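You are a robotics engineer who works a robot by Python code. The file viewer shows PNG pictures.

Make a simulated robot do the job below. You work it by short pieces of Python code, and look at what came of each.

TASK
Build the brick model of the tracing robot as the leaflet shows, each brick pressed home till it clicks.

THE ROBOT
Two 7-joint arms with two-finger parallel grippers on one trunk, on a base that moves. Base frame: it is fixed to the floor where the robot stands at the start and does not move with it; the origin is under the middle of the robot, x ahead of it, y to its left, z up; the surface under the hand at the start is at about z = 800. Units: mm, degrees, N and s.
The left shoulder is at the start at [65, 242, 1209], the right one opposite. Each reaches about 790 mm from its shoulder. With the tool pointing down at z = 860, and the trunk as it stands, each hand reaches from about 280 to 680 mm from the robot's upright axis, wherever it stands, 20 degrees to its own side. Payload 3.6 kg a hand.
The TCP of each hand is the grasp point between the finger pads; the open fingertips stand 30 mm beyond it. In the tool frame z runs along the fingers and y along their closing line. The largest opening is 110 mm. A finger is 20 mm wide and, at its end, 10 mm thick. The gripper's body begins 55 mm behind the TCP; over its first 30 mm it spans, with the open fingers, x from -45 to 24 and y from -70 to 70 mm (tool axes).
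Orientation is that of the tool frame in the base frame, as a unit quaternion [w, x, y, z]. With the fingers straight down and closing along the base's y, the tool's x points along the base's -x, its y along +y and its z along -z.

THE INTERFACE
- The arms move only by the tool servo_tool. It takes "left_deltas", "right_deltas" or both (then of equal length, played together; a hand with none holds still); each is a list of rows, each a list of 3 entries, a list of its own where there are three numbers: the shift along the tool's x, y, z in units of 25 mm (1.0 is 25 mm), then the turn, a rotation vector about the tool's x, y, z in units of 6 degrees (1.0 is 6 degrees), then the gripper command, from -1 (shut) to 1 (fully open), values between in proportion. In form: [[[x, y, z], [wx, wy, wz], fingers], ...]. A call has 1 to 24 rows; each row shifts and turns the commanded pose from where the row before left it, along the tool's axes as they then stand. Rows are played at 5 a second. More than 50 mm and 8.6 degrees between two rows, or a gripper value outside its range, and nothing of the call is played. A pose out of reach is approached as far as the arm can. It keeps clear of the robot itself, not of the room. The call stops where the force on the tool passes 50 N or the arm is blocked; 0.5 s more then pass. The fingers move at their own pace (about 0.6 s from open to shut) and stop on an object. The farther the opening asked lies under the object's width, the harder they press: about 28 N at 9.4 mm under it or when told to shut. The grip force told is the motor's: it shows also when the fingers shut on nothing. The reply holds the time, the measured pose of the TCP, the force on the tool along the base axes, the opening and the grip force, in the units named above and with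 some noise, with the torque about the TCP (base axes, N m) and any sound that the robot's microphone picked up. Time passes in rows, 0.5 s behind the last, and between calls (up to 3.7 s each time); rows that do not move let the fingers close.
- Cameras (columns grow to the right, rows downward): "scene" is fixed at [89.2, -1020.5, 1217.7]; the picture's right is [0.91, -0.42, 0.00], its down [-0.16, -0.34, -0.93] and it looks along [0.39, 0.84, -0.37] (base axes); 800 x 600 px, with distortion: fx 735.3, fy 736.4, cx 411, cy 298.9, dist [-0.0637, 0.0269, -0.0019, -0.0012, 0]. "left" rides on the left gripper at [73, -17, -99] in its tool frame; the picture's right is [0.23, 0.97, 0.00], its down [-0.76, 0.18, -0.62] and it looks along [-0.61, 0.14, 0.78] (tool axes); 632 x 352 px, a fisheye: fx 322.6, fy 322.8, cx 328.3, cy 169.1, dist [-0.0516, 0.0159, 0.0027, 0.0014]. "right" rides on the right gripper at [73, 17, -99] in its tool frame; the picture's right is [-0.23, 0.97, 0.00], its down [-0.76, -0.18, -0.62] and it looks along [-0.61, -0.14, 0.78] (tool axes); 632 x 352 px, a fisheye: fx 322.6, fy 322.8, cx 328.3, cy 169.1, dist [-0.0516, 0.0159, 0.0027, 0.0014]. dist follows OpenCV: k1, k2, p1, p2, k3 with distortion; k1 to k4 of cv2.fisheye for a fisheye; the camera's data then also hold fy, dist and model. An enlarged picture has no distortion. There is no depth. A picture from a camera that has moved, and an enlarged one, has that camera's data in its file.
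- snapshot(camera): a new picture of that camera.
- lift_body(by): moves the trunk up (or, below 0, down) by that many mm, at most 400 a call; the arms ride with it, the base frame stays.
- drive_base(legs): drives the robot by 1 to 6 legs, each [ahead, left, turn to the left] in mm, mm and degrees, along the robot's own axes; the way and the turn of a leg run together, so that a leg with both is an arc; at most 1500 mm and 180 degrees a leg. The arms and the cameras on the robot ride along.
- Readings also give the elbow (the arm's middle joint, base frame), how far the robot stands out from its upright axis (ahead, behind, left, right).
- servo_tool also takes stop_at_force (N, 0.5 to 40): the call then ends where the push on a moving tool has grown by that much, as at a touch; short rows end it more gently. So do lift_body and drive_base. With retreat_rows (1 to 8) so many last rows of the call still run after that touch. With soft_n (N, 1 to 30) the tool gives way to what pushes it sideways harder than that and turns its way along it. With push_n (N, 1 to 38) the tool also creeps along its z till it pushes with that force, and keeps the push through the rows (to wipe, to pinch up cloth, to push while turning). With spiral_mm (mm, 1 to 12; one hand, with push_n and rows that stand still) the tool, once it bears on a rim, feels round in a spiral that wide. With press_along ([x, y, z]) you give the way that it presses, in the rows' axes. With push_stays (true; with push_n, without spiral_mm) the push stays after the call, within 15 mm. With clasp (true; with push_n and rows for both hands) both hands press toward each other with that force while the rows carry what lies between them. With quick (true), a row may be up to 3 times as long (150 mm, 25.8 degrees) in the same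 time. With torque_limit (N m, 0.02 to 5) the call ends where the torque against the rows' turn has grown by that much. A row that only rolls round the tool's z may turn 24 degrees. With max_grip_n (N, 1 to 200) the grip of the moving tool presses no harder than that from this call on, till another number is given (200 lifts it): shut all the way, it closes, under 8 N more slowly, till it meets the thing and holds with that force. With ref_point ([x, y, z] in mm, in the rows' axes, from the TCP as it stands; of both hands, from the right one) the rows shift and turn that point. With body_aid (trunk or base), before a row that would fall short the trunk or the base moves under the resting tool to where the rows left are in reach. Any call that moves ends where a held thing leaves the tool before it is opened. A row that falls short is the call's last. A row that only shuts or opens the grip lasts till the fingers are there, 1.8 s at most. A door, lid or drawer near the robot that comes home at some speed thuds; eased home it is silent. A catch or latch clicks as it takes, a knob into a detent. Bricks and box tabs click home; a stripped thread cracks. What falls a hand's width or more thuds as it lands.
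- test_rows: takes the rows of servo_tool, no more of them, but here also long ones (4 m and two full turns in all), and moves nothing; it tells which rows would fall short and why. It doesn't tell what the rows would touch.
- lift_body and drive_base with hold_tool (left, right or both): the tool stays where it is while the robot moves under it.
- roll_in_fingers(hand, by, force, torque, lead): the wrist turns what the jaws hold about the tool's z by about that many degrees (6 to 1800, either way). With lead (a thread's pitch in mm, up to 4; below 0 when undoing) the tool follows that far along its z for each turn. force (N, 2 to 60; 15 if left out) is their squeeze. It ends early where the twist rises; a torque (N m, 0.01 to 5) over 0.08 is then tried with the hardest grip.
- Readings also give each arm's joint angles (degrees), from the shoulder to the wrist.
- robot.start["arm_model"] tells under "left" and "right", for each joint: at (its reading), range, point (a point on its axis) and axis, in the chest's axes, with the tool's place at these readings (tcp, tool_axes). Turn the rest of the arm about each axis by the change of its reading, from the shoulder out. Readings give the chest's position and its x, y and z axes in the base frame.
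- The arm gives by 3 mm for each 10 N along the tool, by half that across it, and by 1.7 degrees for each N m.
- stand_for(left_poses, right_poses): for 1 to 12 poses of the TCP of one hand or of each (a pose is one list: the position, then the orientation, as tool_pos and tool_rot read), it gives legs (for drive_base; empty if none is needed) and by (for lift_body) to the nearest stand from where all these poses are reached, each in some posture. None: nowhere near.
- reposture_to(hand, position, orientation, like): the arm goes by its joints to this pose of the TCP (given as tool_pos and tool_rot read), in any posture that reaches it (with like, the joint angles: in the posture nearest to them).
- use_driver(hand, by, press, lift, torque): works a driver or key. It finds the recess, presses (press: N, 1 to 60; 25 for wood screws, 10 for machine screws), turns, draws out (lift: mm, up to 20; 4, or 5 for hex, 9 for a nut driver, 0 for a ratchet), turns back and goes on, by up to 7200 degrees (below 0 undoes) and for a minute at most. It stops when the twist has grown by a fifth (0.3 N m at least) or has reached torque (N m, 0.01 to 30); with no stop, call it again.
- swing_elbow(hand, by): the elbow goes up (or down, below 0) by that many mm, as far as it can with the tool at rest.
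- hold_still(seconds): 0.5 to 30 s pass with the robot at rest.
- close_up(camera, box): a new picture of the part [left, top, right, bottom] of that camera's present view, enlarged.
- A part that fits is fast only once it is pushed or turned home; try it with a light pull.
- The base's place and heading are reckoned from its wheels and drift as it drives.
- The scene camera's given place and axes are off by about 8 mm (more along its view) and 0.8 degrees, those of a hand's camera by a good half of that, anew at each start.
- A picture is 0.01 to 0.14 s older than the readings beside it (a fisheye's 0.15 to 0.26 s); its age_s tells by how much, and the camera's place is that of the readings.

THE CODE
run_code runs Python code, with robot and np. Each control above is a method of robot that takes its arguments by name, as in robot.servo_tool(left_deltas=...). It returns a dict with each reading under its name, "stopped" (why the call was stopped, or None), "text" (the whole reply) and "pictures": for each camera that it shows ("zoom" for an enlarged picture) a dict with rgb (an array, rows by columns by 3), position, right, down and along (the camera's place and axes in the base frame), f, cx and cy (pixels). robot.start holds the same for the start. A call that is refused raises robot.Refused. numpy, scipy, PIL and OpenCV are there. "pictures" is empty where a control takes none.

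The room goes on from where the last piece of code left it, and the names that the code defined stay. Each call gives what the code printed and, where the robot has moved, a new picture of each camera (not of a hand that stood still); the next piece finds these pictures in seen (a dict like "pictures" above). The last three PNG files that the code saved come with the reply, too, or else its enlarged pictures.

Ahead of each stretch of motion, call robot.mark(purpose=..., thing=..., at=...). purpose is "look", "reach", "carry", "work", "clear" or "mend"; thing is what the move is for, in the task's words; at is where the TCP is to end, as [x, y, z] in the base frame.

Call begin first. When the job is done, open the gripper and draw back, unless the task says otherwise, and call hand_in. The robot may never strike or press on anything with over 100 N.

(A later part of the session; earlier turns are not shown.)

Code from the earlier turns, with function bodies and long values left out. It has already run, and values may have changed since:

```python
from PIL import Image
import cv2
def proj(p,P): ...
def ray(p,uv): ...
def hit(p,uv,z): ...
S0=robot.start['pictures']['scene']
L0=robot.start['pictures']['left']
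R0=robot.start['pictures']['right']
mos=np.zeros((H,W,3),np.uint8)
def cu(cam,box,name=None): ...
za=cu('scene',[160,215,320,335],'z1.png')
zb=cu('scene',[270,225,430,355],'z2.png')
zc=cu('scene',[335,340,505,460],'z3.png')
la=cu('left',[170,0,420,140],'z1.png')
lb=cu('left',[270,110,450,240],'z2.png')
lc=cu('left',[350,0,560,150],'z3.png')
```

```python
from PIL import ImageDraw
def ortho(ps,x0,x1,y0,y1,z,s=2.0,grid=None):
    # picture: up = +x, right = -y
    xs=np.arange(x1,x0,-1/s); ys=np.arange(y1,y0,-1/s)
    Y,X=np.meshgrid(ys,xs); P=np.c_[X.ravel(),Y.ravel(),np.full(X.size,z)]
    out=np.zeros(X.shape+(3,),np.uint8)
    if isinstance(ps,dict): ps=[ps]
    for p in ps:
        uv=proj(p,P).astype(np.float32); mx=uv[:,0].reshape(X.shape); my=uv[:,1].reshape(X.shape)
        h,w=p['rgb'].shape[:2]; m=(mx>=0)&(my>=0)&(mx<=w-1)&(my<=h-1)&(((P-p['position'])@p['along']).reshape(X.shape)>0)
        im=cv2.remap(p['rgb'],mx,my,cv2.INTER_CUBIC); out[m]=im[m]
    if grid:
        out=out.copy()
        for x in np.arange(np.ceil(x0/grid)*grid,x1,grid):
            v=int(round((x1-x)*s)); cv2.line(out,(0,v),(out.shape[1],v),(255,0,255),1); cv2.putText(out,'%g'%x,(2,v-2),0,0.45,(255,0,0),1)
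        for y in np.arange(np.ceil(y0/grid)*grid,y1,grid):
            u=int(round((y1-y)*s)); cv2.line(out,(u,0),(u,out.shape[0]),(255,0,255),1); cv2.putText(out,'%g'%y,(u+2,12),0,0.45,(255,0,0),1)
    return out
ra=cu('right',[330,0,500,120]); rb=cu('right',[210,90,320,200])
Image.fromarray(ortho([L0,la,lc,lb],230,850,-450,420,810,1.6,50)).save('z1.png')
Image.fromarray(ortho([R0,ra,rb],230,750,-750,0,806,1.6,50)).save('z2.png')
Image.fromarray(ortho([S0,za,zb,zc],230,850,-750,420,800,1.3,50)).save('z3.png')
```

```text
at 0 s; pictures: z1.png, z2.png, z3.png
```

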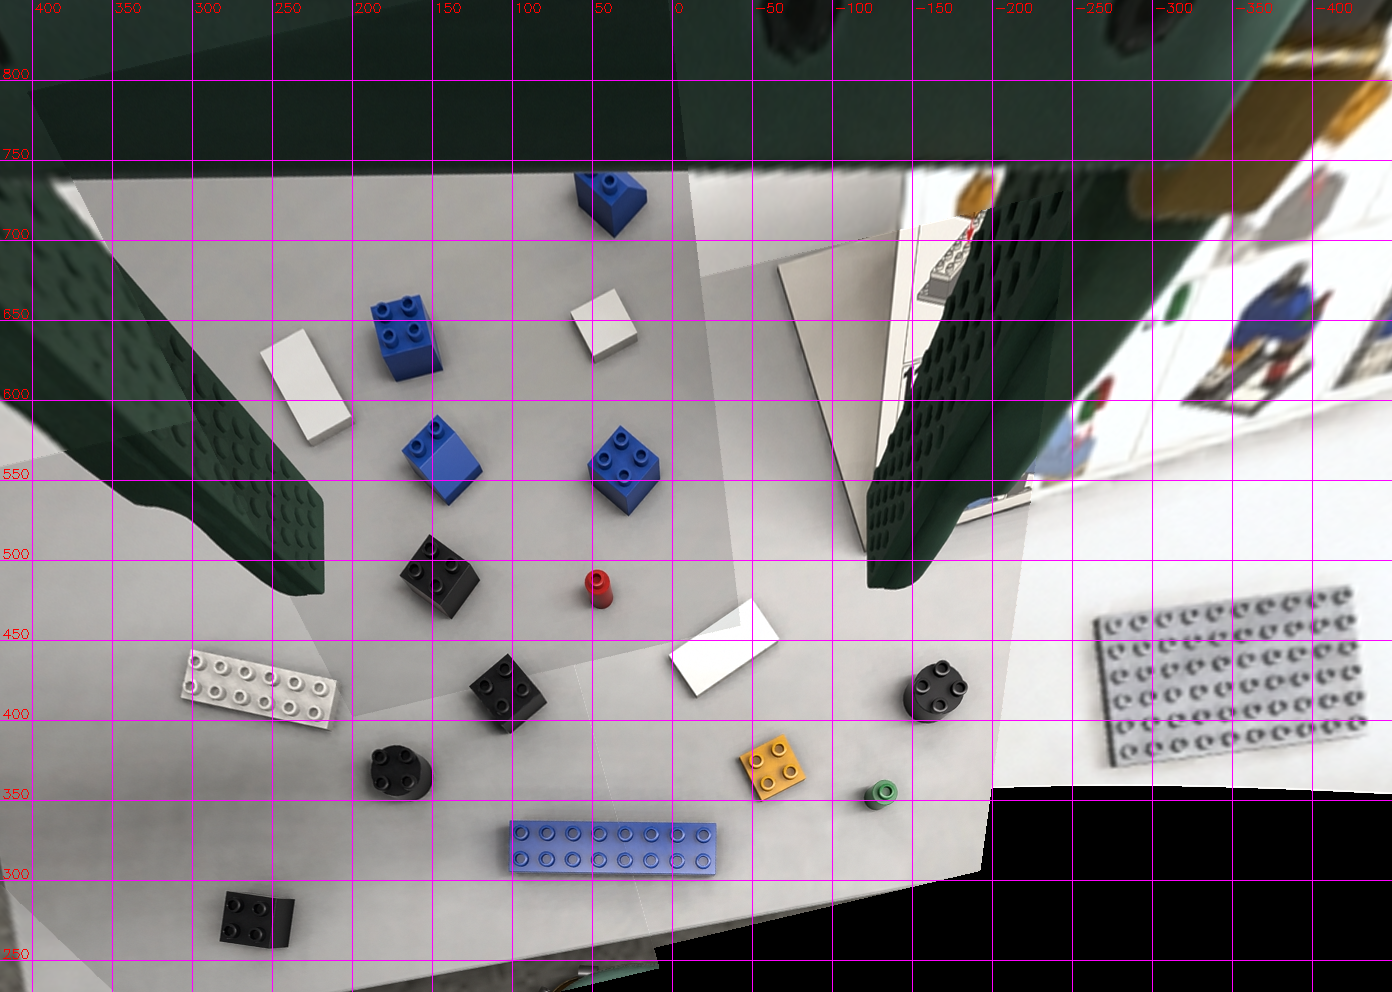

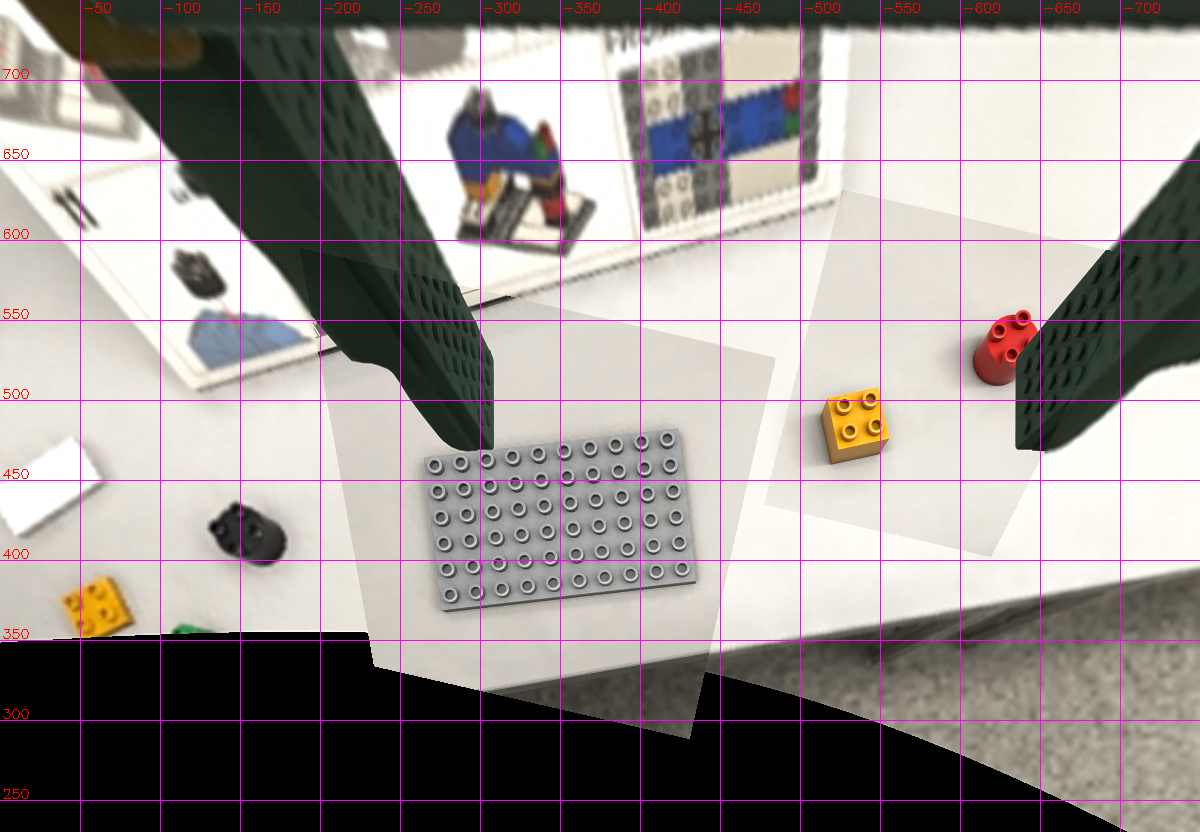

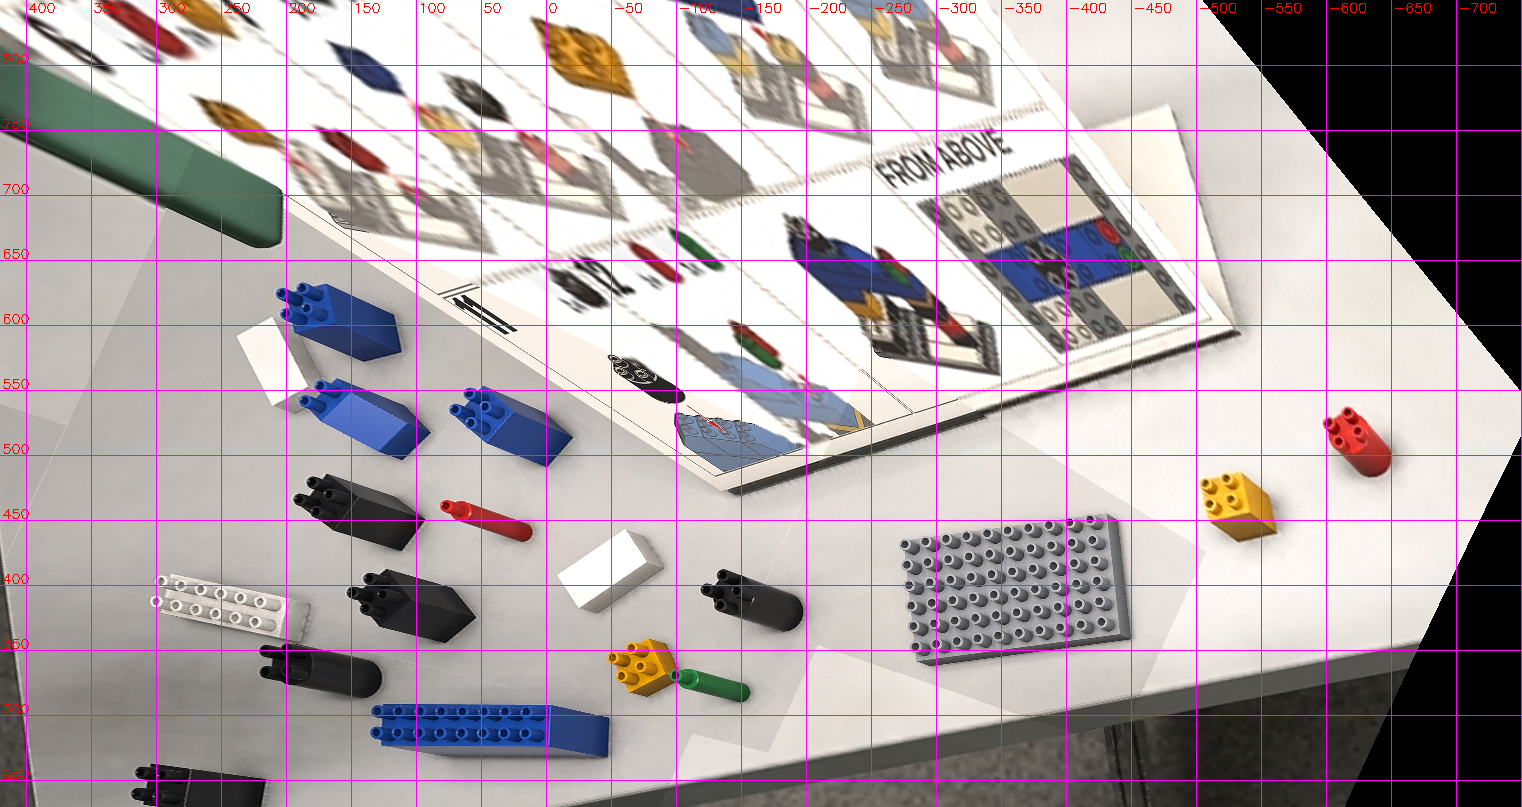

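```python
src = r'''
from scipy.spatial.transform import Rotation as Rot
from scipy.optimize import least_squares
from scipy.ndimage import map_coordinates, gaussian_filter
DIM=dict(p=16.0,gap=0.1,H=19.2,h=6.4,sr=4.7,si=2.9,sh=4.5,lip=3.5)
def T_(R=None,t=(0,0,0)):
    T=np.eye(4); T[:3,3]=t
    if R is not None: T[:3,:3]=R
    return T
def Rz(a): return Rot.from_euler('z',a,degrees=True).as_matrix()
def Txy(x,y,z,a): return T_(Rz(a),(x,y,z))
def ap(T,P): return np.asarray(P,float)@T[:3,:3].T+T[:3,3]
def dT(v): return T_(Rot.from_rotvec(np.radians(v[3:6])).as_matrix(),v[:3])
def yaw_of(T): return np.degrees(np.arctan2(T[1,0],T[0,0]))
def model(kind,nx,ny,thin=False):
    D=DIM; h=D['h'] if thin else D['H']; a=nx*D['p']/2-D['gap']; b=ny*D['p']/2-D['gap']
    m=dict(kind=kind,h=h,a=a,b=b,lines=[],circ=[],cyl=[],poly=[])
    st=[((i-(nx-1)/2)*D['p'],(j-(ny-1)/2)*D['p']) for i in range(nx) for j in range(ny)]
    if kind=='tile': st=[]
    if kind=='slope': st=[s for s in st if s[0]<0]   # slopes down toward +x
    m['studs']=st
    if kind=='round':
        m['circ']+=[(0,0,h,a,'body'),(0,0,0,a,'foot')]; m['cyl'].append((0,0,0,h,a))
    else:
        pr=[(-a,0),(a,0),(a,h),(-a,h)] if kind!='slope' else [(-a,0),(a,0),(a,D['lip']),(0,h),(-a,h)]
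        pl=[(0,1,0,b),(0,-1,0,b)]
        for k in range(len(pr)):
            p,q=pr[k],pr[(k+1)%len(pr)]
            for s in(-b,b): m['lines'].append(((p[0],s,p[1]),(q[0],s,q[1]),'foot' if p[1]==0 and q[1]==0 else 'body'))
            m['lines'].append(((p[0],-b,p[1]),(p[0],b,p[1]),'foot' if p[1]==0 else 'body'))
            n=np.array([q[1]-p[1],-(q[0]-p[0])],float); n/=np.linalg.norm(n); pl.append((n[0],0,n[1],n@np.array(p)))
        m['poly'].append(np.array(pl))
    for x,y in st:
        m['circ']+=[(x,y,h+D['sh'],D['sr'],'so'),(x,y,h+D['sh'],D['si'],'si')]; m['cyl'].append((x,y,h,h+D['sh'],D['sr']))
    return m
def samples(m,o,step=1.2):
    P=[];Tn=[];K=[]
    for p,q,k in m['lines']:
        p=np.array(p,float);q=np.array(q,float);L=np.linalg.norm(q-p); n=max(2,int((L-1.6)/step)); s=np.linspace(0.8,L-0.8,n)/L
        P.append(p+s[:,None]*(q-p)); Tn.append(np.tile((q-p)/L,(n,1))); K+=[k]*n
    for x,y,z,r,k in m['circ']:
        n=max(16,int(2*np.pi*r/step)); t=np.arange(n)*2*np.pi/n
        P.append(np.c_[x+r*np.cos(t),y+r*np.sin(t),np.full(n,z)]); Tn.append(np.c_[-np.sin(t),np.cos(t),0*t]); K+=[k]*n
    for x,y,z0,z1,r in m['cyl']:
        d=np.hypot(o[0]-x,o[1]-y)
        if d<r*1.5: continue
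        a0=np.arctan2(o[1]-y,o[0]-x); da=np.arccos(r/d); n=max(2,int((z1-z0-1.6)/step))
        for a in(a0+da,a0-da):
            P.append(np.c_[np.full(n,x+r*np.cos(a)),np.full(n,y+r*np.sin(a)),np.linspace(z0+.8,z1-.8,n)]); Tn.append(np.tile([0,0,1.],(n,1))); K+=['body' if r>6 else 'ss']*n
    return np.vstack(P),np.vstack(Tn),np.array(K)
def blocked(m,P,o,e=0.06):
    d=o-P; B=np.zeros(len(P),bool)
    with np.errstate(all='ignore'):
        for pl in m['poly']:
            nd=d@pl[:,:3].T; g=pl[:,3]-e-P@pl[:,:3].T; t=g/nd
            t1=np.where(nd>0,t,np.inf).min(1); t0=np.where(nd<0,t,-np.inf).max(1)
            B|=(np.maximum(t0,0)<np.minimum(t1,1))
        for x,y,z0,z1,r in m['cyl']:
            px=P[:,0]-x;py=P[:,1]-y; A=d[:,0]**2+d[:,1]**2; b=px*d[:,0]+py*d[:,1]; c=px*px+py*py-(r-e)**2; di=b*b-A*c; s=np.sqrt(np.maximum(di,0))
            ta=(z0+e-P[:,2])/d[:,2]; tb=(z1-e-P[:,2])/d[:,2]
            t0=np.maximum((-b-s)/A,np.minimum(ta,tb)); t1=np.minimum((-b+s)/A,np.maximum(ta,tb))
            B|=(di>0)&(np.maximum(t0,0)<np.minimum(t1,1))
    return B
def vis_samples(p,m,T,occ=(),step=1.2,kinds=None):
    o=np.array(p['position']); ol=ap(np.linalg.inv(T),o); P,Tn,K=samples(m,ol,step)
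    ok=~blocked(m,P,ol)
    if kinds: ok&=np.isin(K,kinds)
    W=ap(T,P); uv=proj(p,W); h,w=p['rgb'].shape[:2]
    ok&=(uv[:,0]>4)&(uv[:,1]>4)&(uv[:,0]<w-5)&(uv[:,1]<h-5)&((W-o)@p['along']>1)
    P,Tn,K,W=P[ok],Tn[ok],K[ok],W[ok]; ok=np.ones(len(P),bool)
    for mo,To in occ:
        Ti=np.linalg.inv(To); ok&=~blocked(mo,ap(Ti,W),ap(Ti,o),mo.get('e',0.06))
    return P[ok],Tn[ok],K[ok]
def prep(p):
    if '_g' not in p:
        im=np.sqrt(p['rgb'].astype(np.float32)+4)*16
        p['_g']=np.stack([gaussian_filter(im[...,c],0.9) for c in range(3)])
    return p['_g']
def edges(p,T,P,Tn,rng,thr=2.0):
    g=prep(p); uv=proj(p,ap(T,P)); t=proj(p,ap(T,P+0.05*Tn))-uv; ln=np.linalg.norm(t,axis=1,keepdims=True); t/=ln; n=np.c_[-t[:,1],t[:,0]]
    s=np.arange(-rng-1,rng+1.01,0.25); pr=0
    for k in(-1,0,1):
        q=uv[:,None,:]+s[None,:,None]*n[:,None,:]+k*t[:,None,:]
        pr=pr+np.stack([map_coordinates(g[c],[q[...,1],q[...,0]],order=1,mode='nearest') for c in range(3)],-1)/3
    gr=np.linalg.norm(pr[:,4:]-pr[:,:-4],axis=2)/1.732; ss=s[2:-2]
    pk=np.zeros_like(gr,bool); pk[:,1:-1]=(gr[:,1:-1]>=gr[:,:-2])&(gr[:,1:-1]>gr[:,2:])
    sc=np.where(pk,np.sqrt(gr)*np.exp(-0.5*(ss/(0.8*rng))**2),0); i=np.clip(sc.argmax(1),1,len(ss)-2); r=np.arange(len(P))
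    a,b,c=gr[r,i-1],gr[r,i],gr[r,i+1]; off=ss[i]+0.25*np.clip(0.5*(a-c)/(a-2*b+c-1e-9),-1,1)
    ok=(sc[r,i]>0)&(b>thr)
    return uv+off[:,None]*n,n,ok,b
def ppm(p,X): 
    d=np.array(X)-p['position']; return p['f']/max(d@p['along'],1)
def fit(ps,items,T,free=(0,1,5),rngs=(2.0,1.2,0.7,0.45,0.35),occ=(),kinds=None,step=1.2,prior=None,ret=False):
    # items: model or list of (model,Trel); T pose; free: indices of local dof
    if isinstance(ps,dict): ps=[ps]
    if isinstance(items,dict): items=[(items,np.eye(4))]
    free=list(free); T0=T.copy()
    for rg in rngs:
        obs=[]
        for p in ps:
            for k,(m,Tr) in enumerate(items):
                oc=list(occ)+[(mm,T@TT) for kk,(mm,TT) in enumerate(items) if kk!=k]
                P,Tn,K=vis_samples(p,m,T@Tr,oc,step,kinds)
                if len(P)==0: continue
                s=ppm(p,ap(T@Tr,P).mean(0)); q,n,ok,b=edges(p,T@Tr,P,Tn,max(1.3,rg*s))
                obs.append((p,ap(Tr,P[ok]),q[ok],n[ok],s,K[ok],len(P)))
        def res(x,pri=True):
            v=np.zeros(6); v[free]=x; TT=T@dT(v)
            r=[((proj(p,ap(TT,P))-q)*n).sum(1)/s for p,P,q,n,s,K,_ in obs if len(P)]
            if prior is not None and pri:
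                E=np.linalg.inv(T0)@TT; e=np.r_[E[:3,3],np.degrees(Rot.from_matrix(E[:3,:3]).as_rotvec())]; r.append(np.tile(e/np.array(prior)*0.02,25))
            return np.concatenate(r)
        so=least_squares(res,np.zeros(len(free)),loss='cauchy',f_scale=max(0.12,rg/3)); v=np.zeros(6); v[free]=so.x
        r=res(so.x,False); T=T@dT(v)
    info=dict(n=len(r),tot=sum(o[6] for o in obs),med=float(np.median(np.abs(r))),inl=float((np.abs(r)<0.2).sum()/sum(o[6] for o in obs)))
    return (T,info,obs) if ret else (T,info)
def draw(p,items,scale=1,occ=(),col=(255,0,255),im=None):
    if im is None: im=cv2.resize(p['rgb'],None,fx=scale,fy=scale,interpolation=cv2.INTER_CUBIC)
    for k,(m,T) in enumerate(items):
        P,Tn,K=vis_samples(p,m,T,list(occ)+[it for kk,it in enumerate(items) if kk!=k])
        if len(P)==0: continue
        for u,v in (proj(p,ap(T,P))+0.5)*scale-0.5: cv2.circle(im,(int(round(u*16)),int(round(v*16))),14,col,-1,cv2.LINE_AA,4)
    return im
def save(im,name): Image.fromarray(im).save(name)
def Tstr(T):
    e=Rot.from_matrix(T[:3,:3]).as_euler('ZYX',degrees=True); return 'xyz %s yaw %.2f tilt %.2f %.2f'%(np.round(T[:3,3],2),e[0],e[1],e[2])
'''
exec(src); open('vis.py','w').write(src)
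np.set_printoptions(suppress=True,precision=3,linewidth=150)
PL=model('box',10,6,True)
# plate frame: x along i. corner studs in zc
def pnp(p,P,uv,T):
    so=least_squares(lambda v:(proj(p,ap(T@dT(v),P))-uv).ravel(),np.zeros(6)); return T@dT(so.x),np.abs(so.fun).max()
zt=DIM['h']+DIM['sh']
Tp,e=pnp(zc,[[-72,-40,zt],[-72,40,zt],[72,40,zt],[72,-40,zt]],np.array([[92,207],[358,135],[688,373],[399,468]]),Txy(400,-350,800,-83.5)); print(Tstr(Tp),e)
Tp,info,obs=fit(zc,PL,Tp,range(6),kinds=['so','si'],rngs=(0.7,0.5,0.4),ret=True); print(Tstr(Tp),info)
save(draw(zc,[(PL,Tp)],2),'z1.png')
```

```text
xyz [ 400.57 -353.55  790.64] yaw -82.48 tilt -0.07 -0.92 0.22061050899890233
xyz [ 400.71 -353.19  790.39] yaw -82.51 tilt -0.13 -0.87 {'n': 2362, 'tot': 2400, 'med': 0.0541491884241412, 'inl': 0.9241666666666667}
at 0 s; pictures: z1.png
```

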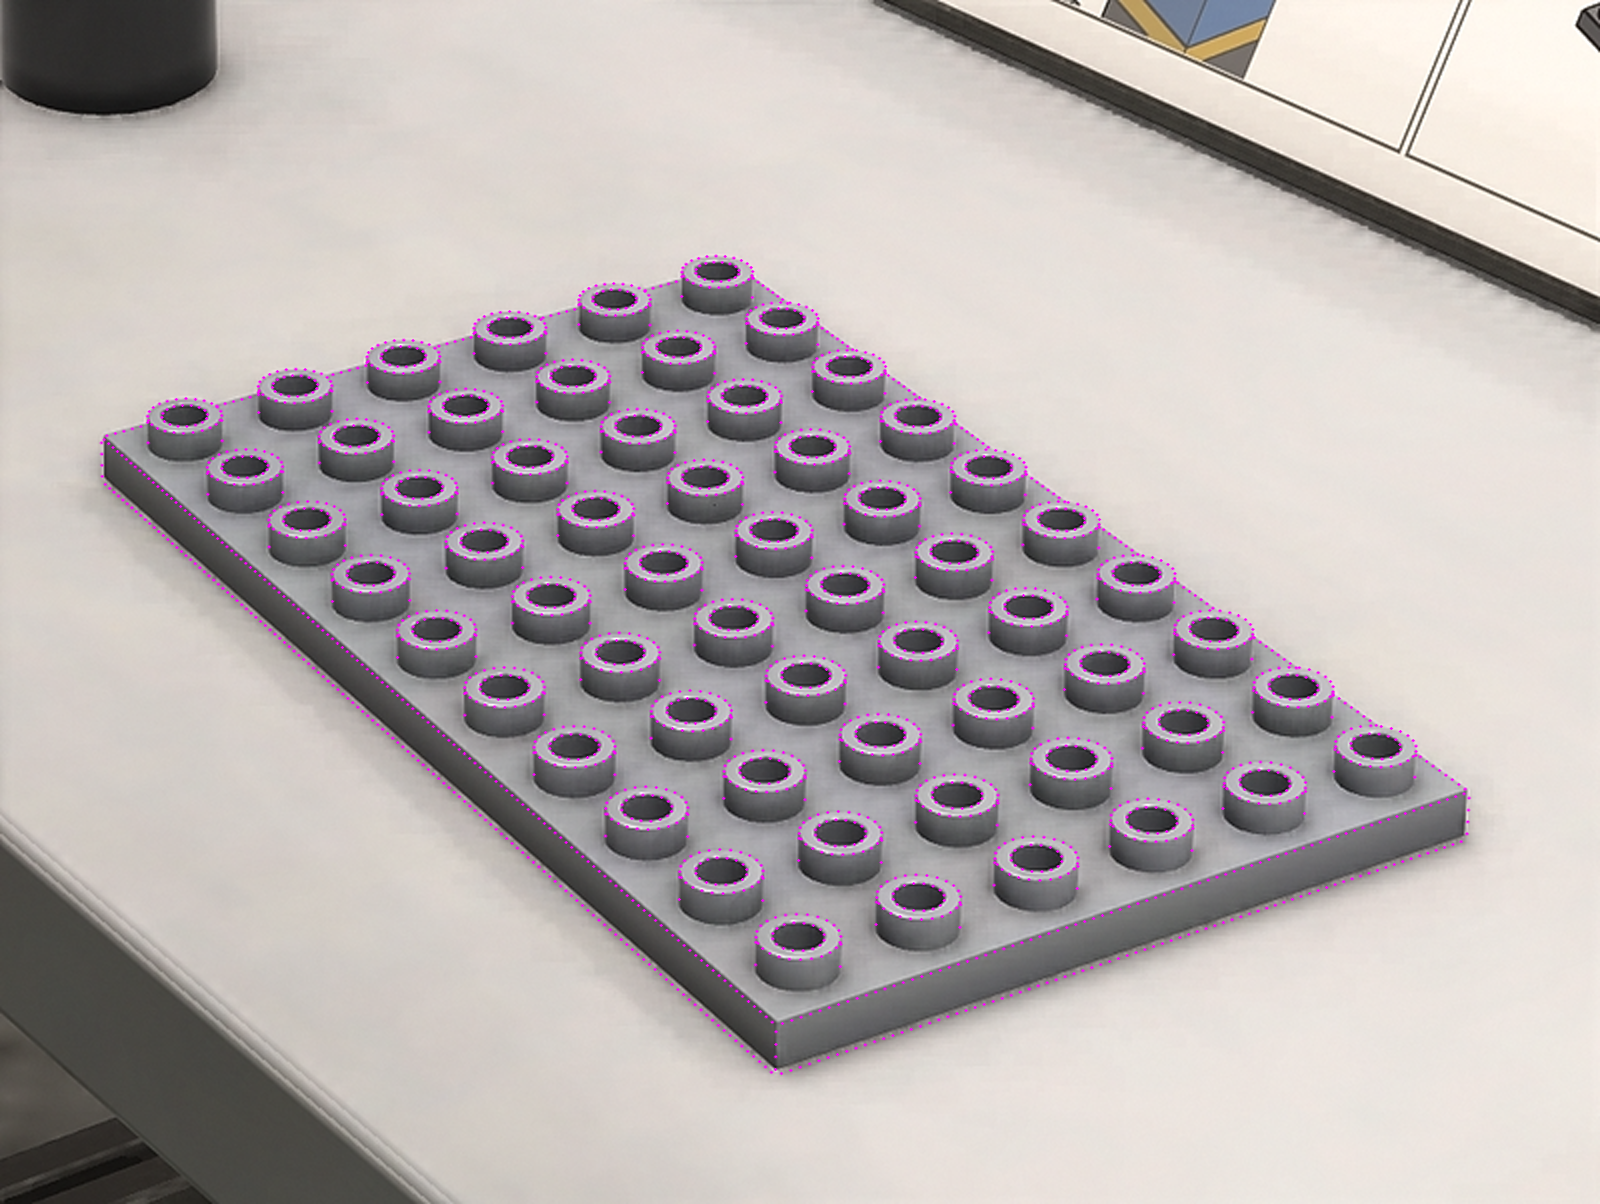

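```python
def mm_edges(p,T,P,Tn,rg):
    s=ppm(p,ap(T,P).mean(0)); q,n,ok,b=edges(p,T,P,Tn,rg*s); return P[ok],q[ok],n[ok]
def est_shift(p,T,P,Tn,dirn,rg=1.0):
    P,q,n=mm_edges(p,T,P,Tn,rg); D=dirn(P)
    so=least_squares(lambda x:((proj(p,ap(T,P+x[0]*D))-q)*n).sum(1),[0.],loss='cauchy',f_scale=0.5); return so.x[0],np.median(np.abs(so.fun))
P,Tn,K=vis_samples(zc,PL,Tp)
def rad(P):
    c=np.round((P[:,:2]-8)/16)*16+8; d=P[:,:2]-c; d/=np.linalg.norm(d,axis=1,keepdims=True); return np.c_[d,0*d[:,0]]
for k in('so','si','ss'): print(k,est_shift(zc,Tp,P[K==k],Tn[K==k],rad,0.5))
up=lambda P:np.tile([0,0,1.],(len(P),1))
m=(K=='foot'); print('foot',est_shift(zc,Tp,P[m],Tn[m],up))
m=(K=='body')&(np.abs(Tn[:,2])<.5); Pq,q,n=mm_edges(zc,Tp,P[m],Tn[m],0.6)
so=least_squares(lambda x:((proj(zc,ap(Tp,Pq+np.c_[x[0]*np.sign(Pq[:,0])*(np.abs(Pq[:,0])>79.5),x[0]*np.sign(Pq[:,1])*(np.abs(Pq[:,1])>47.5),np.full(len(Pq),x[1])]))-q)*n).sum(1),[0.,0.],loss='cauchy',f_scale=.5); print('top out,dz',so.x)
# plate in the right camera
Tr,info=fit(ra,PL,Txy(425,-350,800,-83.5),(0,1,2,5),rngs=(4,3,2,1.5,1)); print(Tstr(Tr),info)
Tr6,info=fit(ra,PL,Tr,range(6),kinds=['so','si'],rngs=(1,.7,.5)); print(Tstr(Tr6),info)
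ld=cu('left',[40,0,150,90])
Tl,info=fit(ld,PL,Txy(425,-346,800,-83),(0,1,2,5),rngs=(4,3,2,1.5,1)); print(Tstr(Tl),info)
Tl6,info=fit(ld,PL,Tl,range(6),kinds=['so','si'],rngs=(1,.7,.5)); print(Tstr(Tl6),info)
save(draw(ra,[(PL,Tr6)],2),'z1.png'); save(draw(ld,[(PL,Tl6)],2),'z2.png')
```

```text
so (np.float64(-0.14329797133508776), np.float64(0.21271461097733113))
si (np.float64(-0.020503096957420468), np.float64(0.1356112490380171))
ss (np.float64(0.05412069269972194), np.float64(0.3784227064351986))
foot (np.float64(0.7337446652259151), np.float64(0.24202872791939967))
top out,dz [-0.165  0.304]
xyz [ 425.22 -350.    800.75] yaw -83.43 tilt 0.00 0.00 {'n': 3136, 'tot': 3198, 'med': 0.14281273062103456, 'inl': 0.607567229518449}
xyz [ 425.15 -350.01  800.85] yaw -83.41 tilt 0.09 0.32 {'n': 2377, 'tot': 2400, 'med': 0.10719082629344315, 'inl': 0.7641666666666667}
xyz [ 430.93 -353.55  793.03] yaw -83.19 tilt 0.00 0.00 {'n': 2667, 'tot': 3245, 'med': 0.45769428389842937, 'inl': 0.19044684129429892}
xyz [ 429.94 -350.9   795.97] yaw -82.99 tilt -0.02 0.04 {'n': 1735, 'tot': 2400, 'med': 0.32439573751198963, 'inl': 0.25}
at 0 s; pictures: z1.png, z2.png
```

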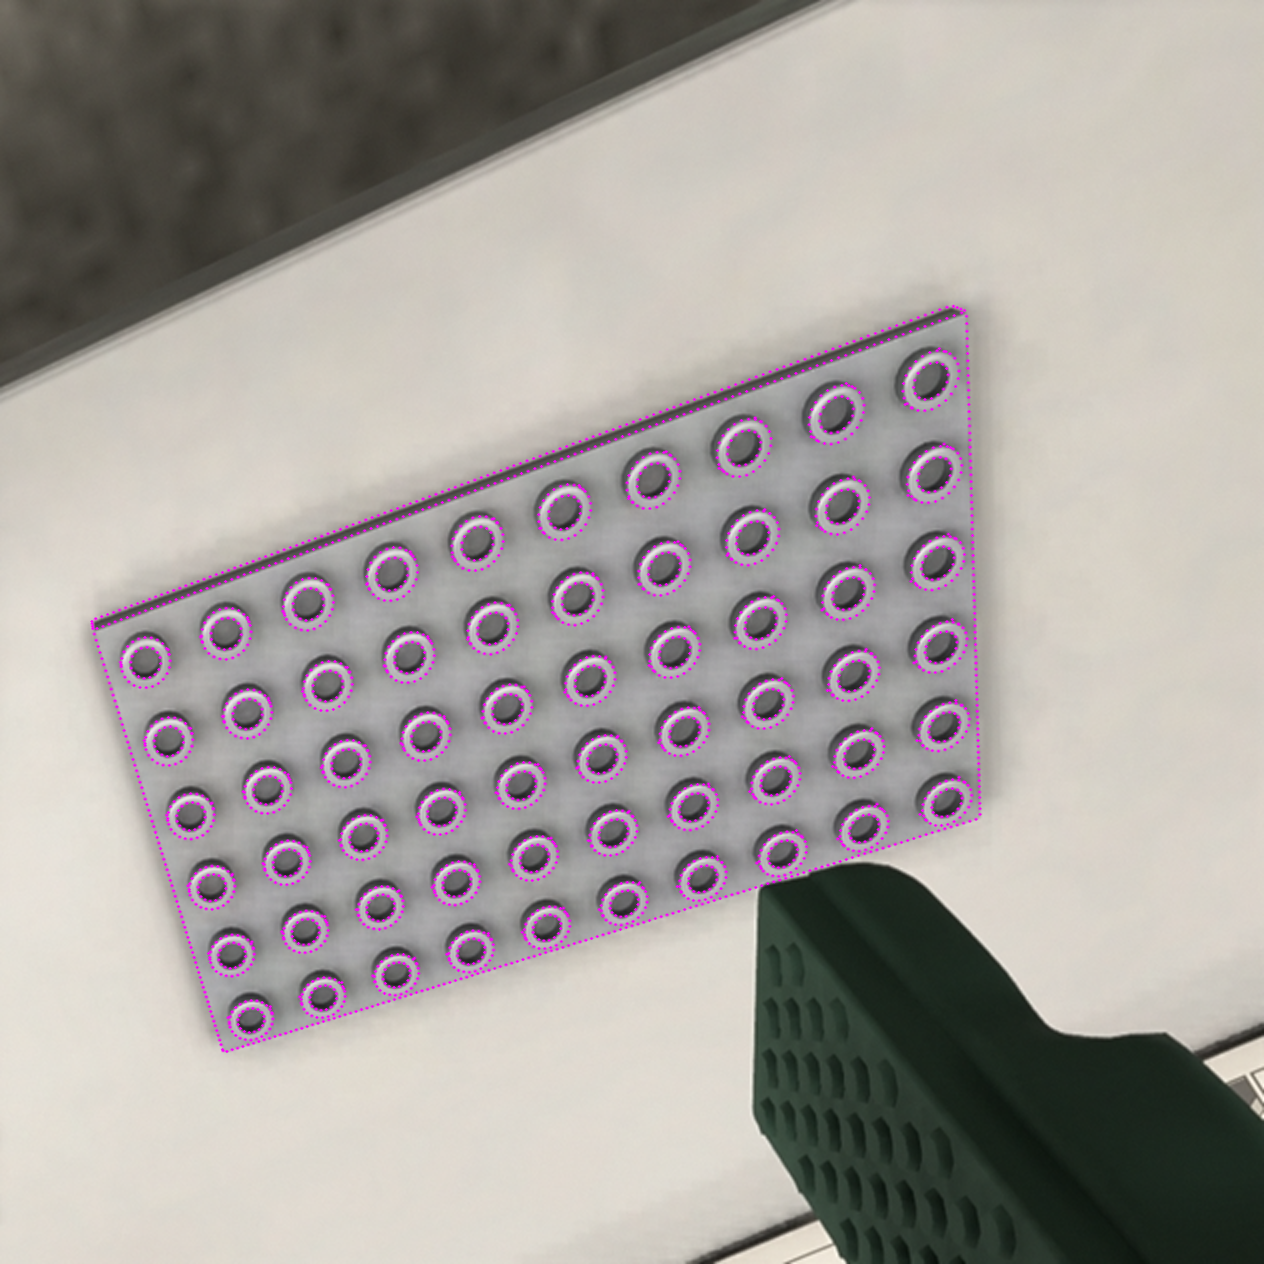

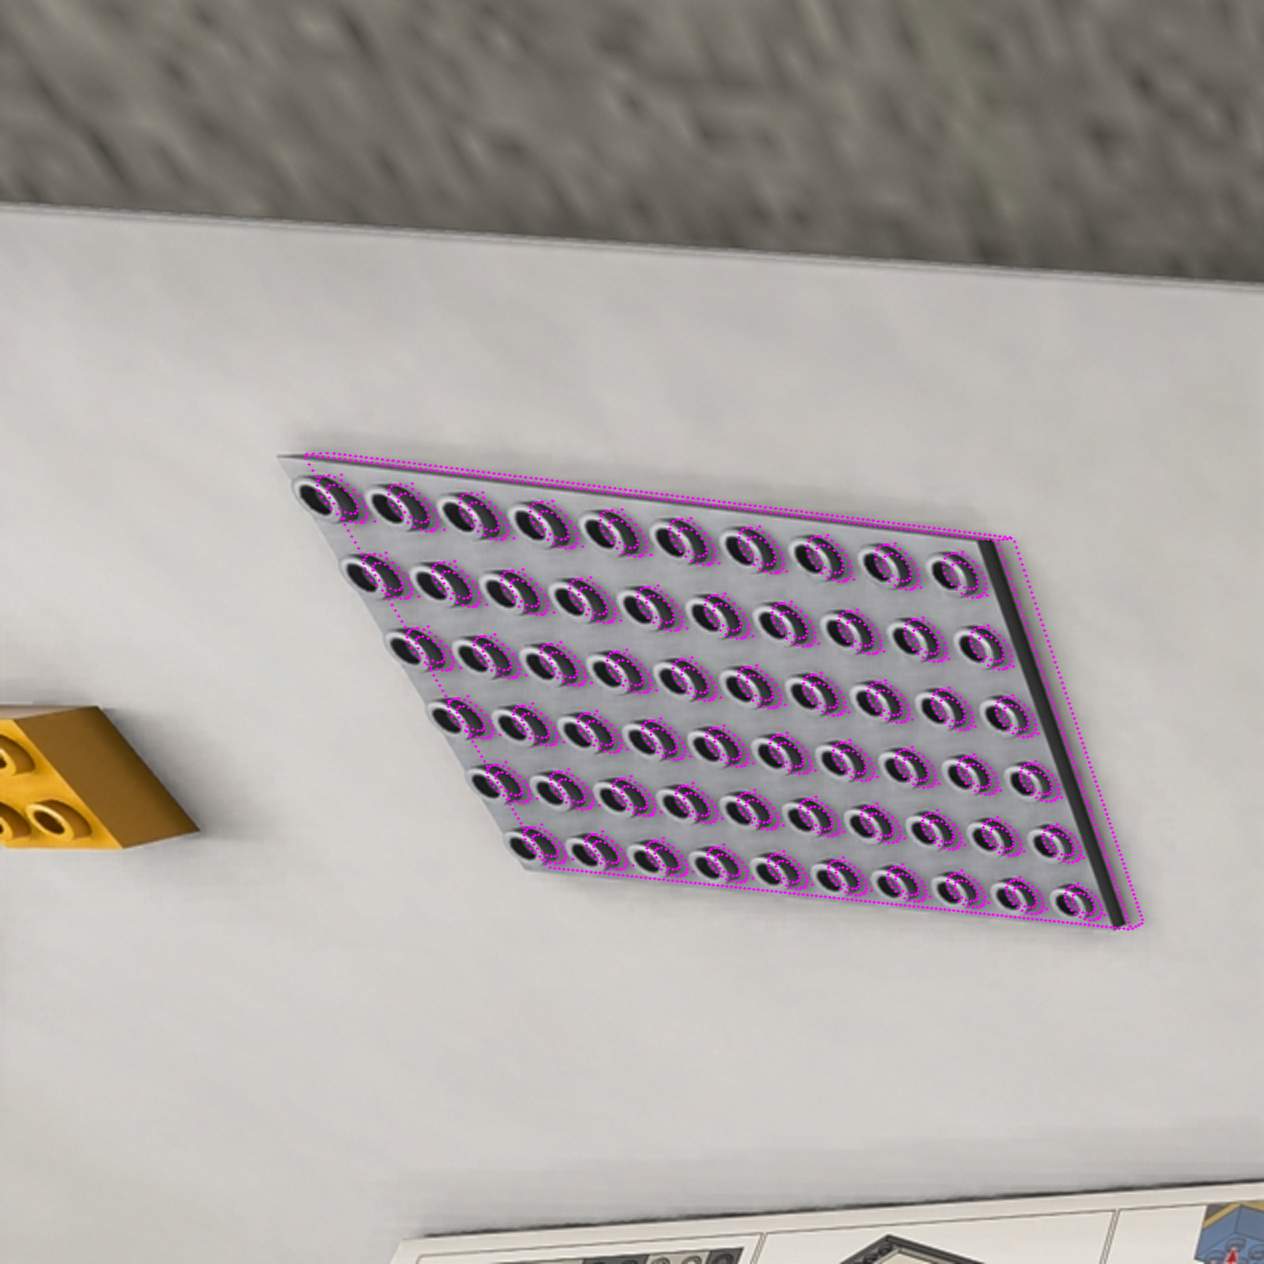

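```python
src2=r'''
def grads(p,sig):
    g=prep(p); gx=np.stack([gaussian_filter(c,sig,order=(0,1)) for c in g]); gy=np.stack([gaussian_filter(c,sig,order=(1,0)) for c in g]); return gx,gy
def search(p,items,T,dxy=8,yaws=(0,),occ=(),kinds=None):
    if isinstance(items,dict): items=[(items,np.eye(4))]
    s=ppm(p,T[:3,3]); gx,gy=grads(p,max(0.6,0.2*s)); NB=12; mag=[]
    R=int(dxy*s)+1; st=max(1,int(0.25*s))
    for k in range(NB):
        a=k*np.pi/NB; d=np.sqrt(((gx*np.cos(a)+gy*np.sin(a))**2).mean(0)); e=np.sqrt(((-gx*np.sin(a)+gy*np.cos(a))**2).mean(0))
        mag.append(np.pad(np.sqrt(np.maximum(d-e,0)),R+2))
    best=(-1,)
    for dy in yaws:
        TT=T@Txy(0,0,0,dy); acc=0; N=0
        for k,(m,Tr) in enumerate(items):
            P,Tn,K=vis_samples(p,m,TT@Tr,list(occ)+[(mm,TT@T2) for kk,(mm,T2) in enumerate(items) if kk!=k],1.5,kinds)
            if len(P)==0: continue
            uv=proj(p,ap(TT@Tr,P)); t=proj(p,ap(TT@Tr,P+.05*Tn))-uv; b=np.round(np.arctan2(t[:,0],-t[:,1])/np.pi*NB).astype(int)%NB
            for (u,v),bb in zip(np.round(uv).astype(int),b): acc=acc+mag[bb][v+2:v+2*R+3:st,u+2:u+2*R+3:st]
            N+=len(P)
        acc=acc/N; i=np.unravel_index(acc.argmax(),acc.shape)
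        if acc.max()>best[0]: best=(acc.max(),TT,np.array([i[1]*st-R,i[0]*st-R]))
    _,TT,sh=best; c=ap(TT@items[0][1],[0,0,items[0][0]['h']]); c2=hit(p,proj(p,c)+sh,c[2])[0]; TT=TT.copy(); TT[:3,3]+=c2-c
    return TT
def box_of(raw,X,rad,minw):
    X=np.array(X,float); uv=proj(raw,X)[0]; r=max(minw/2,rad*raw['f']/np.linalg.norm(X-raw['position'])); h,w=raw['rgb'].shape[:2]
    r=min(r,h/2); ry=r*0.75 if w==800 else r
    u=np.clip(uv[0],r,w-r); v=np.clip(uv[1],ry,h-ry)
    return [u-r,v-ry,u+r,v+ry]
def crop(p,im,X,rad,size=300):
    sc=im.shape[0]/p['rgb'].shape[0]; uv=proj(p,X)[0]*sc; r=rad*ppm(p,X)*sc; k=size/(2*r)
    return cv2.warpAffine(im,np.float32([[k,0,size/2-k*uv[0]],[0,k,size/2-k*uv[1]]]),(size,size),flags=cv2.INTER_CUBIC)
def tile_ims(ims,n):
    ims=list(ims)+[np.zeros_like(ims[0])]*((-len(ims))%n); return np.vstack([np.hstack(ims[i:i+n]) for i in range(0,len(ims),n)])
'''
exec(src2); open('vis.py','a').write(src2)
DIM.update(sh=4.3,gap=0.15,sr=4.65,h=6.0)
def mk():
    return dict(pl=model('box',10,6,True),b22=model('box',2,2),r22=model('round',2,2),r11=model('round',1,1),t22=model('tile',2,2,True),t42=model('tile',4,2,True),p62=model('box',6,2,True),p22=model('box',2,2,True),b82=model('box',8,2),sl=model('slope',2,2))
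M=mk()
parts=dict( plate=('pl',425,-348,-83.3), kround1=('r22',415,-160,35), kround2=('r22',366,166,0), tile22=('t22',650,43,25), tileA=('t42',447,-32,-55), tileB=('t42',612,230,25),
 k1=('b22',275,253,-5),k2=('b22',416,102,35),k3=('b22',490,145,40),wplate=('p62',421,259,79),oplate=('p22',371,-62,25),long=('b82',320,37,89),
 bl1=('b22',556,31,40),bl2=('b22',640,167,12),sl1=('sl',562,143,-145),sl2=('sl',727,38,-50),green=('r11',352,-129,0),red=('r11',482,46,0),orange=('b22',482,-533,8),rround=('r22',530,-625,30))
TL={}; ims=[]; PICS0={}
for n,(k,x,y,a) in parts.items():
    cam='right' if n in('orange','rround') else 'left'; raw=R0 if cam=='right' else L0; m=M[k]; rad_=max(m['a'],m['b'])+16
    z=cu(cam,box_of(raw,(x,y,810),rad_,60)); T=Txy(x,y,801,a)
    yaws=(0,) if k=='r11' else np.arange(-45,45,4) if k in('r22','b22','p22','t22') else np.arange(-180,180,5) if k=='sl' else np.arange(-6,6.1,1.5)
    T=search(z,m,T,10,yaws); T,info=fit(z,m,T,(0,1) if k=='r11' else (0,1,5),rngs=(1.2,.8,.5)); TL[n]=T; PICS0[n,cam]=z
    print(n,Tstr(T),info); ims.append(crop(z,draw(z,[(m,T)],2),T[:3,3]+[0,0,10],rad_,320))
save(tile_ims(ims,5),'z1.png')
```

```text
plate xyz [ 429.95 -352.57  801.  ] yaw -82.93 tilt 0.00 0.00 {'n': 3033, 'tot': 3242, 'med': 0.18936506569256453, 'inl': 0.4855027760641579}
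kround1 xyz [ 416.32 -162.23  801.  ] yaw 41.31 tilt 0.00 0.00 {'n': 279, 'tot': 311, 'med': 0.15636739580054473, 'inl': 0.5337620578778135}
kround2 xyz [366.47 168.46 801.  ] yaw 3.29 tilt 0.00 0.00 {'n': 272, 'tot': 313, 'med': 0.21183410083231274, 'inl': 0.40894568690095845}
tile22 xyz [651.7   43.38 801.  ] yaw 27.94 tilt 0.00 0.00 {'n': 149, 'tot': 159, 'med': 0.15697123904096577, 'inl': 0.6037735849056604}
tileA xyz [446.95 -31.83 801.  ] yaw -55.60 tilt 0.00 0.00 {'n': 233, 'tot': 237, 'med': 0.14699303272673475, 'inl': 0.6371308016877637}
tileB xyz [612.57 231.23 801.  ] yaw 28.86 tilt 0.00 0.00 {'n': 232, 'tot': 237, 'med': 0.20171938557619432, 'inl': 0.48523206751054854}
k1 xyz [275.23 258.56 801.  ] yaw -8.37 tilt 0.00 0.00 {'n': 274, 'tot': 368, 'med': 0.1993417457440771, 'inl': 0.375}
k2 xyz [415.83 102.04 801.  ] yaw 40.06 tilt 0.00 0.00 {'n': 324, 'tot': 333, 'med': 0.1434930426368447, 'inl': 0.5555555555555556}
k3 xyz [488.7  144.45 801.  ] yaw 53.87 tilt 0.00 0.00 {'n': 329, 'tot': 368, 'med': 0.17217394482831344, 'inl': 0.5163043478260869}
wplate xyz [420.86 260.8  801.  ] yaw 77.55 tilt 0.00 0.00 {'n': 753, 'tot': 840, 'med': 0.2576732379399001, 'inl': 0.3738095238095238}
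oplate xyz [371.54 -62.88 801.  ] yaw 27.12 tilt 0.00 0.00 {'n': 332, 'tot': 335, 'med': 0.12089922830931368, 'inl': 0.6567164179104478}
long xyz [319.37  36.03 801.  ] yaw 89.15 tilt 0.00 0.00 {'n': 545, 'tot': 572, 'med': 0.15835574993232523, 'inl': 0.5699300699300699}
bl1 xyz [554.69  29.99 801.  ] yaw 49.80 tilt 0.00 0.00 {'n': 354, 'tot': 368, 'med': 0.16137168909356756, 'inl': 0.5652173913043478}
bl2 xyz [637.25 165.31 801.  ] yaw 13.91 tilt 0.00 0.00 {'n': 329, 'tot': 358, 'med': 0.12601456089156735, 'inl': 0.6201117318435754}
sl1 xyz [561.32 142.83 801.  ] yaw -134.49 tilt 0.00 0.00 {'n': 233, 'tot': 283, 'med': 0.14923021233048123, 'inl': 0.4876325088339223}
sl2 xyz [732.65  38.14 801.  ] yaw -42.89 tilt 0.00 0.00 {'n': 184, 'tot': 296, 'med': 0.179031290300239, 'inl': 0.32432432432432434}
green xyz [ 352.87 -129.51  801.  ] yaw 0.00 tilt 0.00 0.00 {'n': 104, 'tot': 105, 'med': 0.12004027993932906, 'inl': 0.7142857142857143}
red xyz [481.22  45.75 801.  ] yaw 0.00 tilt 0.00 0.00 {'n': 130, 'tot': 134, 'med': 0.16234151068513974, 'inl': 0.5298507462686567}
orange xyz [ 480.75 -532.15  801.  ] yaw 12.19 tilt 0.00 0.00 {'n': 366, 'tot': 368, 'med': 0.10306198938609051, 'inl': 0.8369565217391305}
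rround xyz [ 527.44 -625.59  801.  ] yaw 27.90 tilt 0.00 0.00 {'n': 258, 'tot': 310, 'med': 0.09207652870171988, 'inl': 0.6129032258064516}
at 0 s; pictures: z1.png
```

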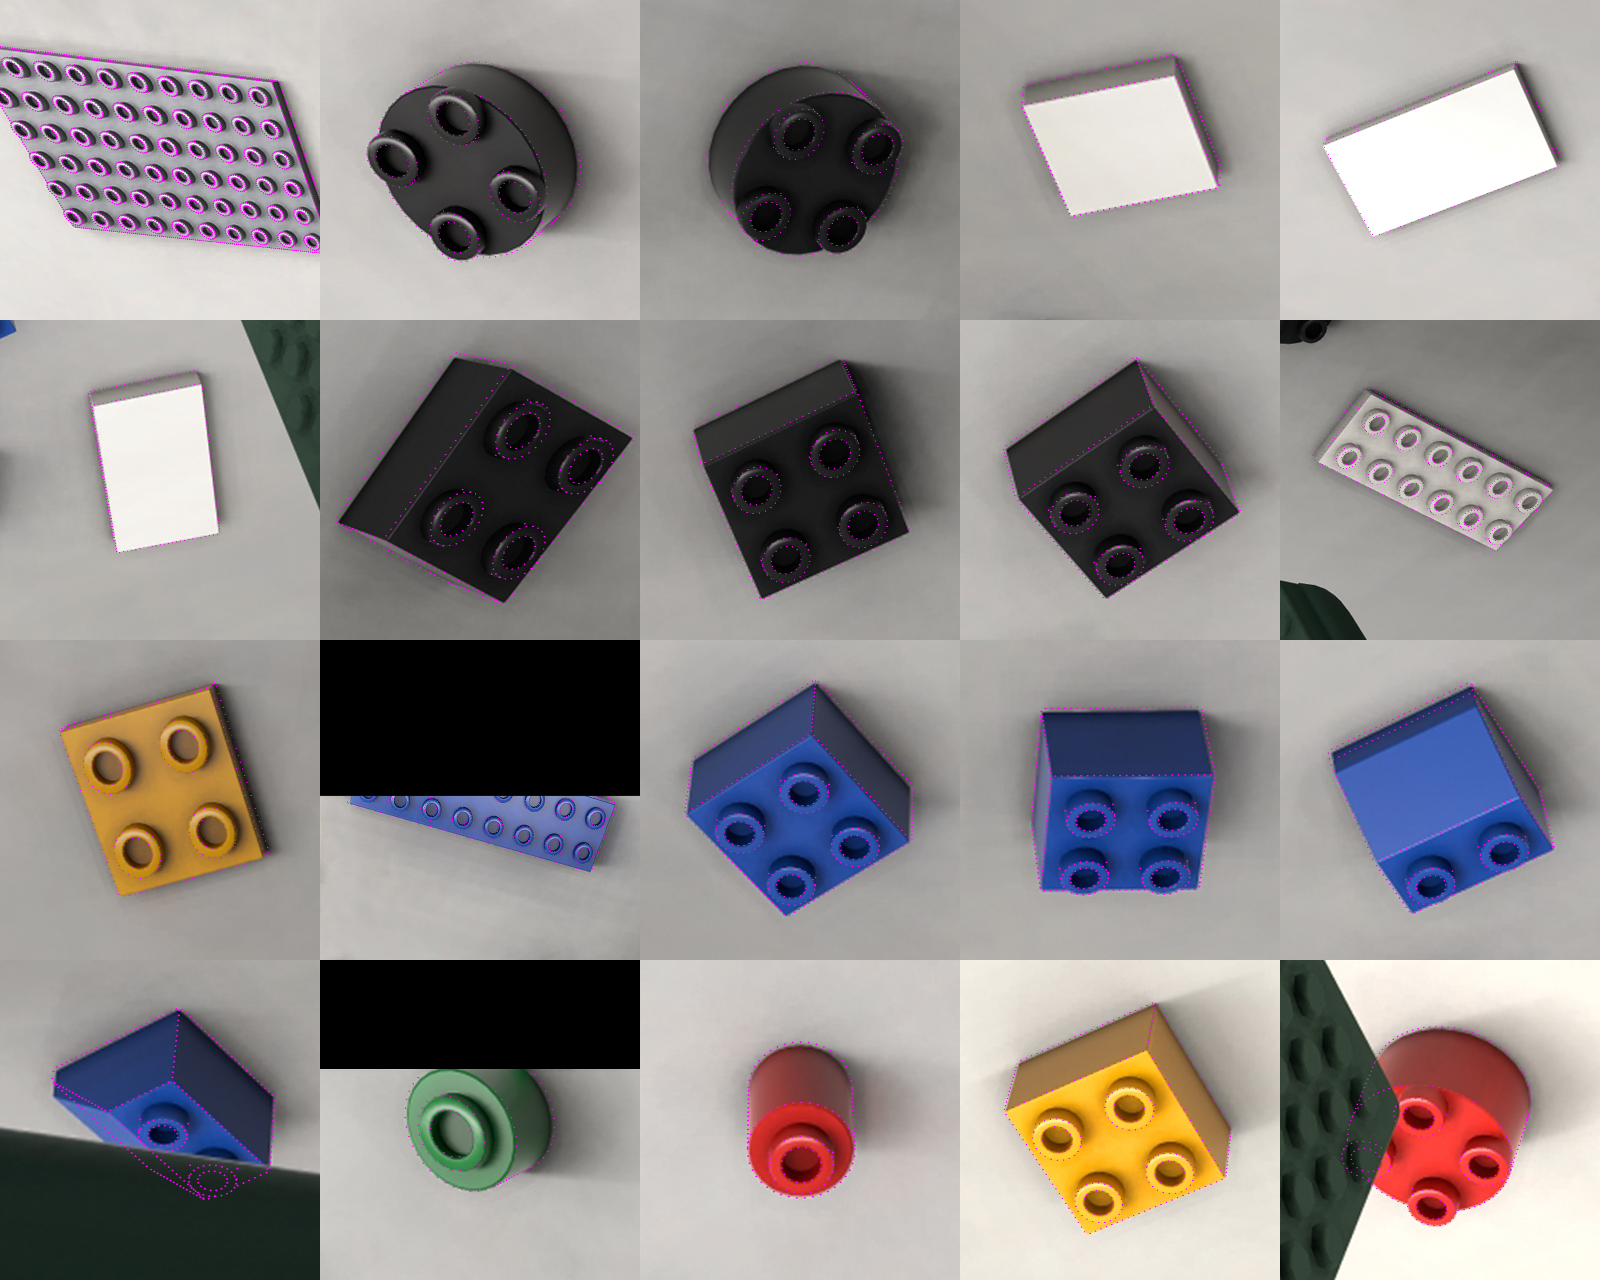

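```python
RD=np.diag([-1.,1,-1])
def Rt(psi): return Rz(psi)@RD
def quat(R): q=Rot.from_matrix(R).as_quat(); return [q[3],q[0],q[1],q[2]]
def pose(x,y,z,psi): return [float(v) for v in [x,y,z]+quat(Rt(psi))]
Lp=[pose(733,38,833,-43),pose(652,43,832,-62),pose(613,231,832,-61),pose(275,258,833,-8),pose(421,261,832,-12),pose(432,-398,840,7),pose(463,-378,840,7),pose(432,-398,840,-83),pose(425,-340,960,-83),pose(420,-302,940,-83)]
Rp=[pose(527,-626,833,28),pose(481,-532,833,12),pose(432,-398,840,7),pose(416,-162,833,41),pose(371,-63,832,27),pose(353,-130,833,7)]
for a in (dict(left_poses=Lp,right_poses=Rp),dict(left_poses=Lp),dict(left_poses=Lp[1:]),dict(left_poses=Lp[:5]),dict(right_poses=Lp)):
    r=robot.stand_for(**a); print({k:v for k,v in r.items() if k!='pictures'})
print(hit(L0,[[591,16],[510,228]],801), hit(S0,[[133,246],[412,204]],791))
print(hit(R0,[[104,135],[330,10]],801))
```

```text
{'stopped': None, 'text': 'legs: None\nby: None', 'legs': None, 'by': None}
{'stopped': None, 'text': 'legs: [[150.0, -225.0, 0.0], [0.0, 0.0, -15.0]]\nby: 0.0', 'legs': [[150.0, -225.0, 0.0], [0.0, 0.0, -15.0]], 'by': 0.0}
{'stopped': None, 'text': 'legs: [[150.0, -225.0, 0.0], [0.0, 0.0, -15.0]]\nby: 0.0', 'legs': [[150.0, -225.0, 0.0], [0.0, 0.0, -15.0]], 'by': 0.0}
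{'stopped': None, 'text': 'legs: [[225.0, -225.0, 0.0]]\nby: 0.0', 'legs': [[225.0, -225.0, 0.0]], 'by': 0.0}
{'stopped': None, 'text': 'legs: [[0.0, 0.0, 60.0]]\nby: -200.0', 'legs': [[0.0, 0.0, 60.0]], 'by': -200.0}
[[192.875 406.053 801.   ]
 [665.083 510.857 801.   ]] [[162.37  413.691 791.   ]
 [778.97  475.983 791.   ]]
[[ 415.142 -851.734  801.   ]
 [ 343.292 -443.094  801.   ]]
at 0 s; pictures: scene
```

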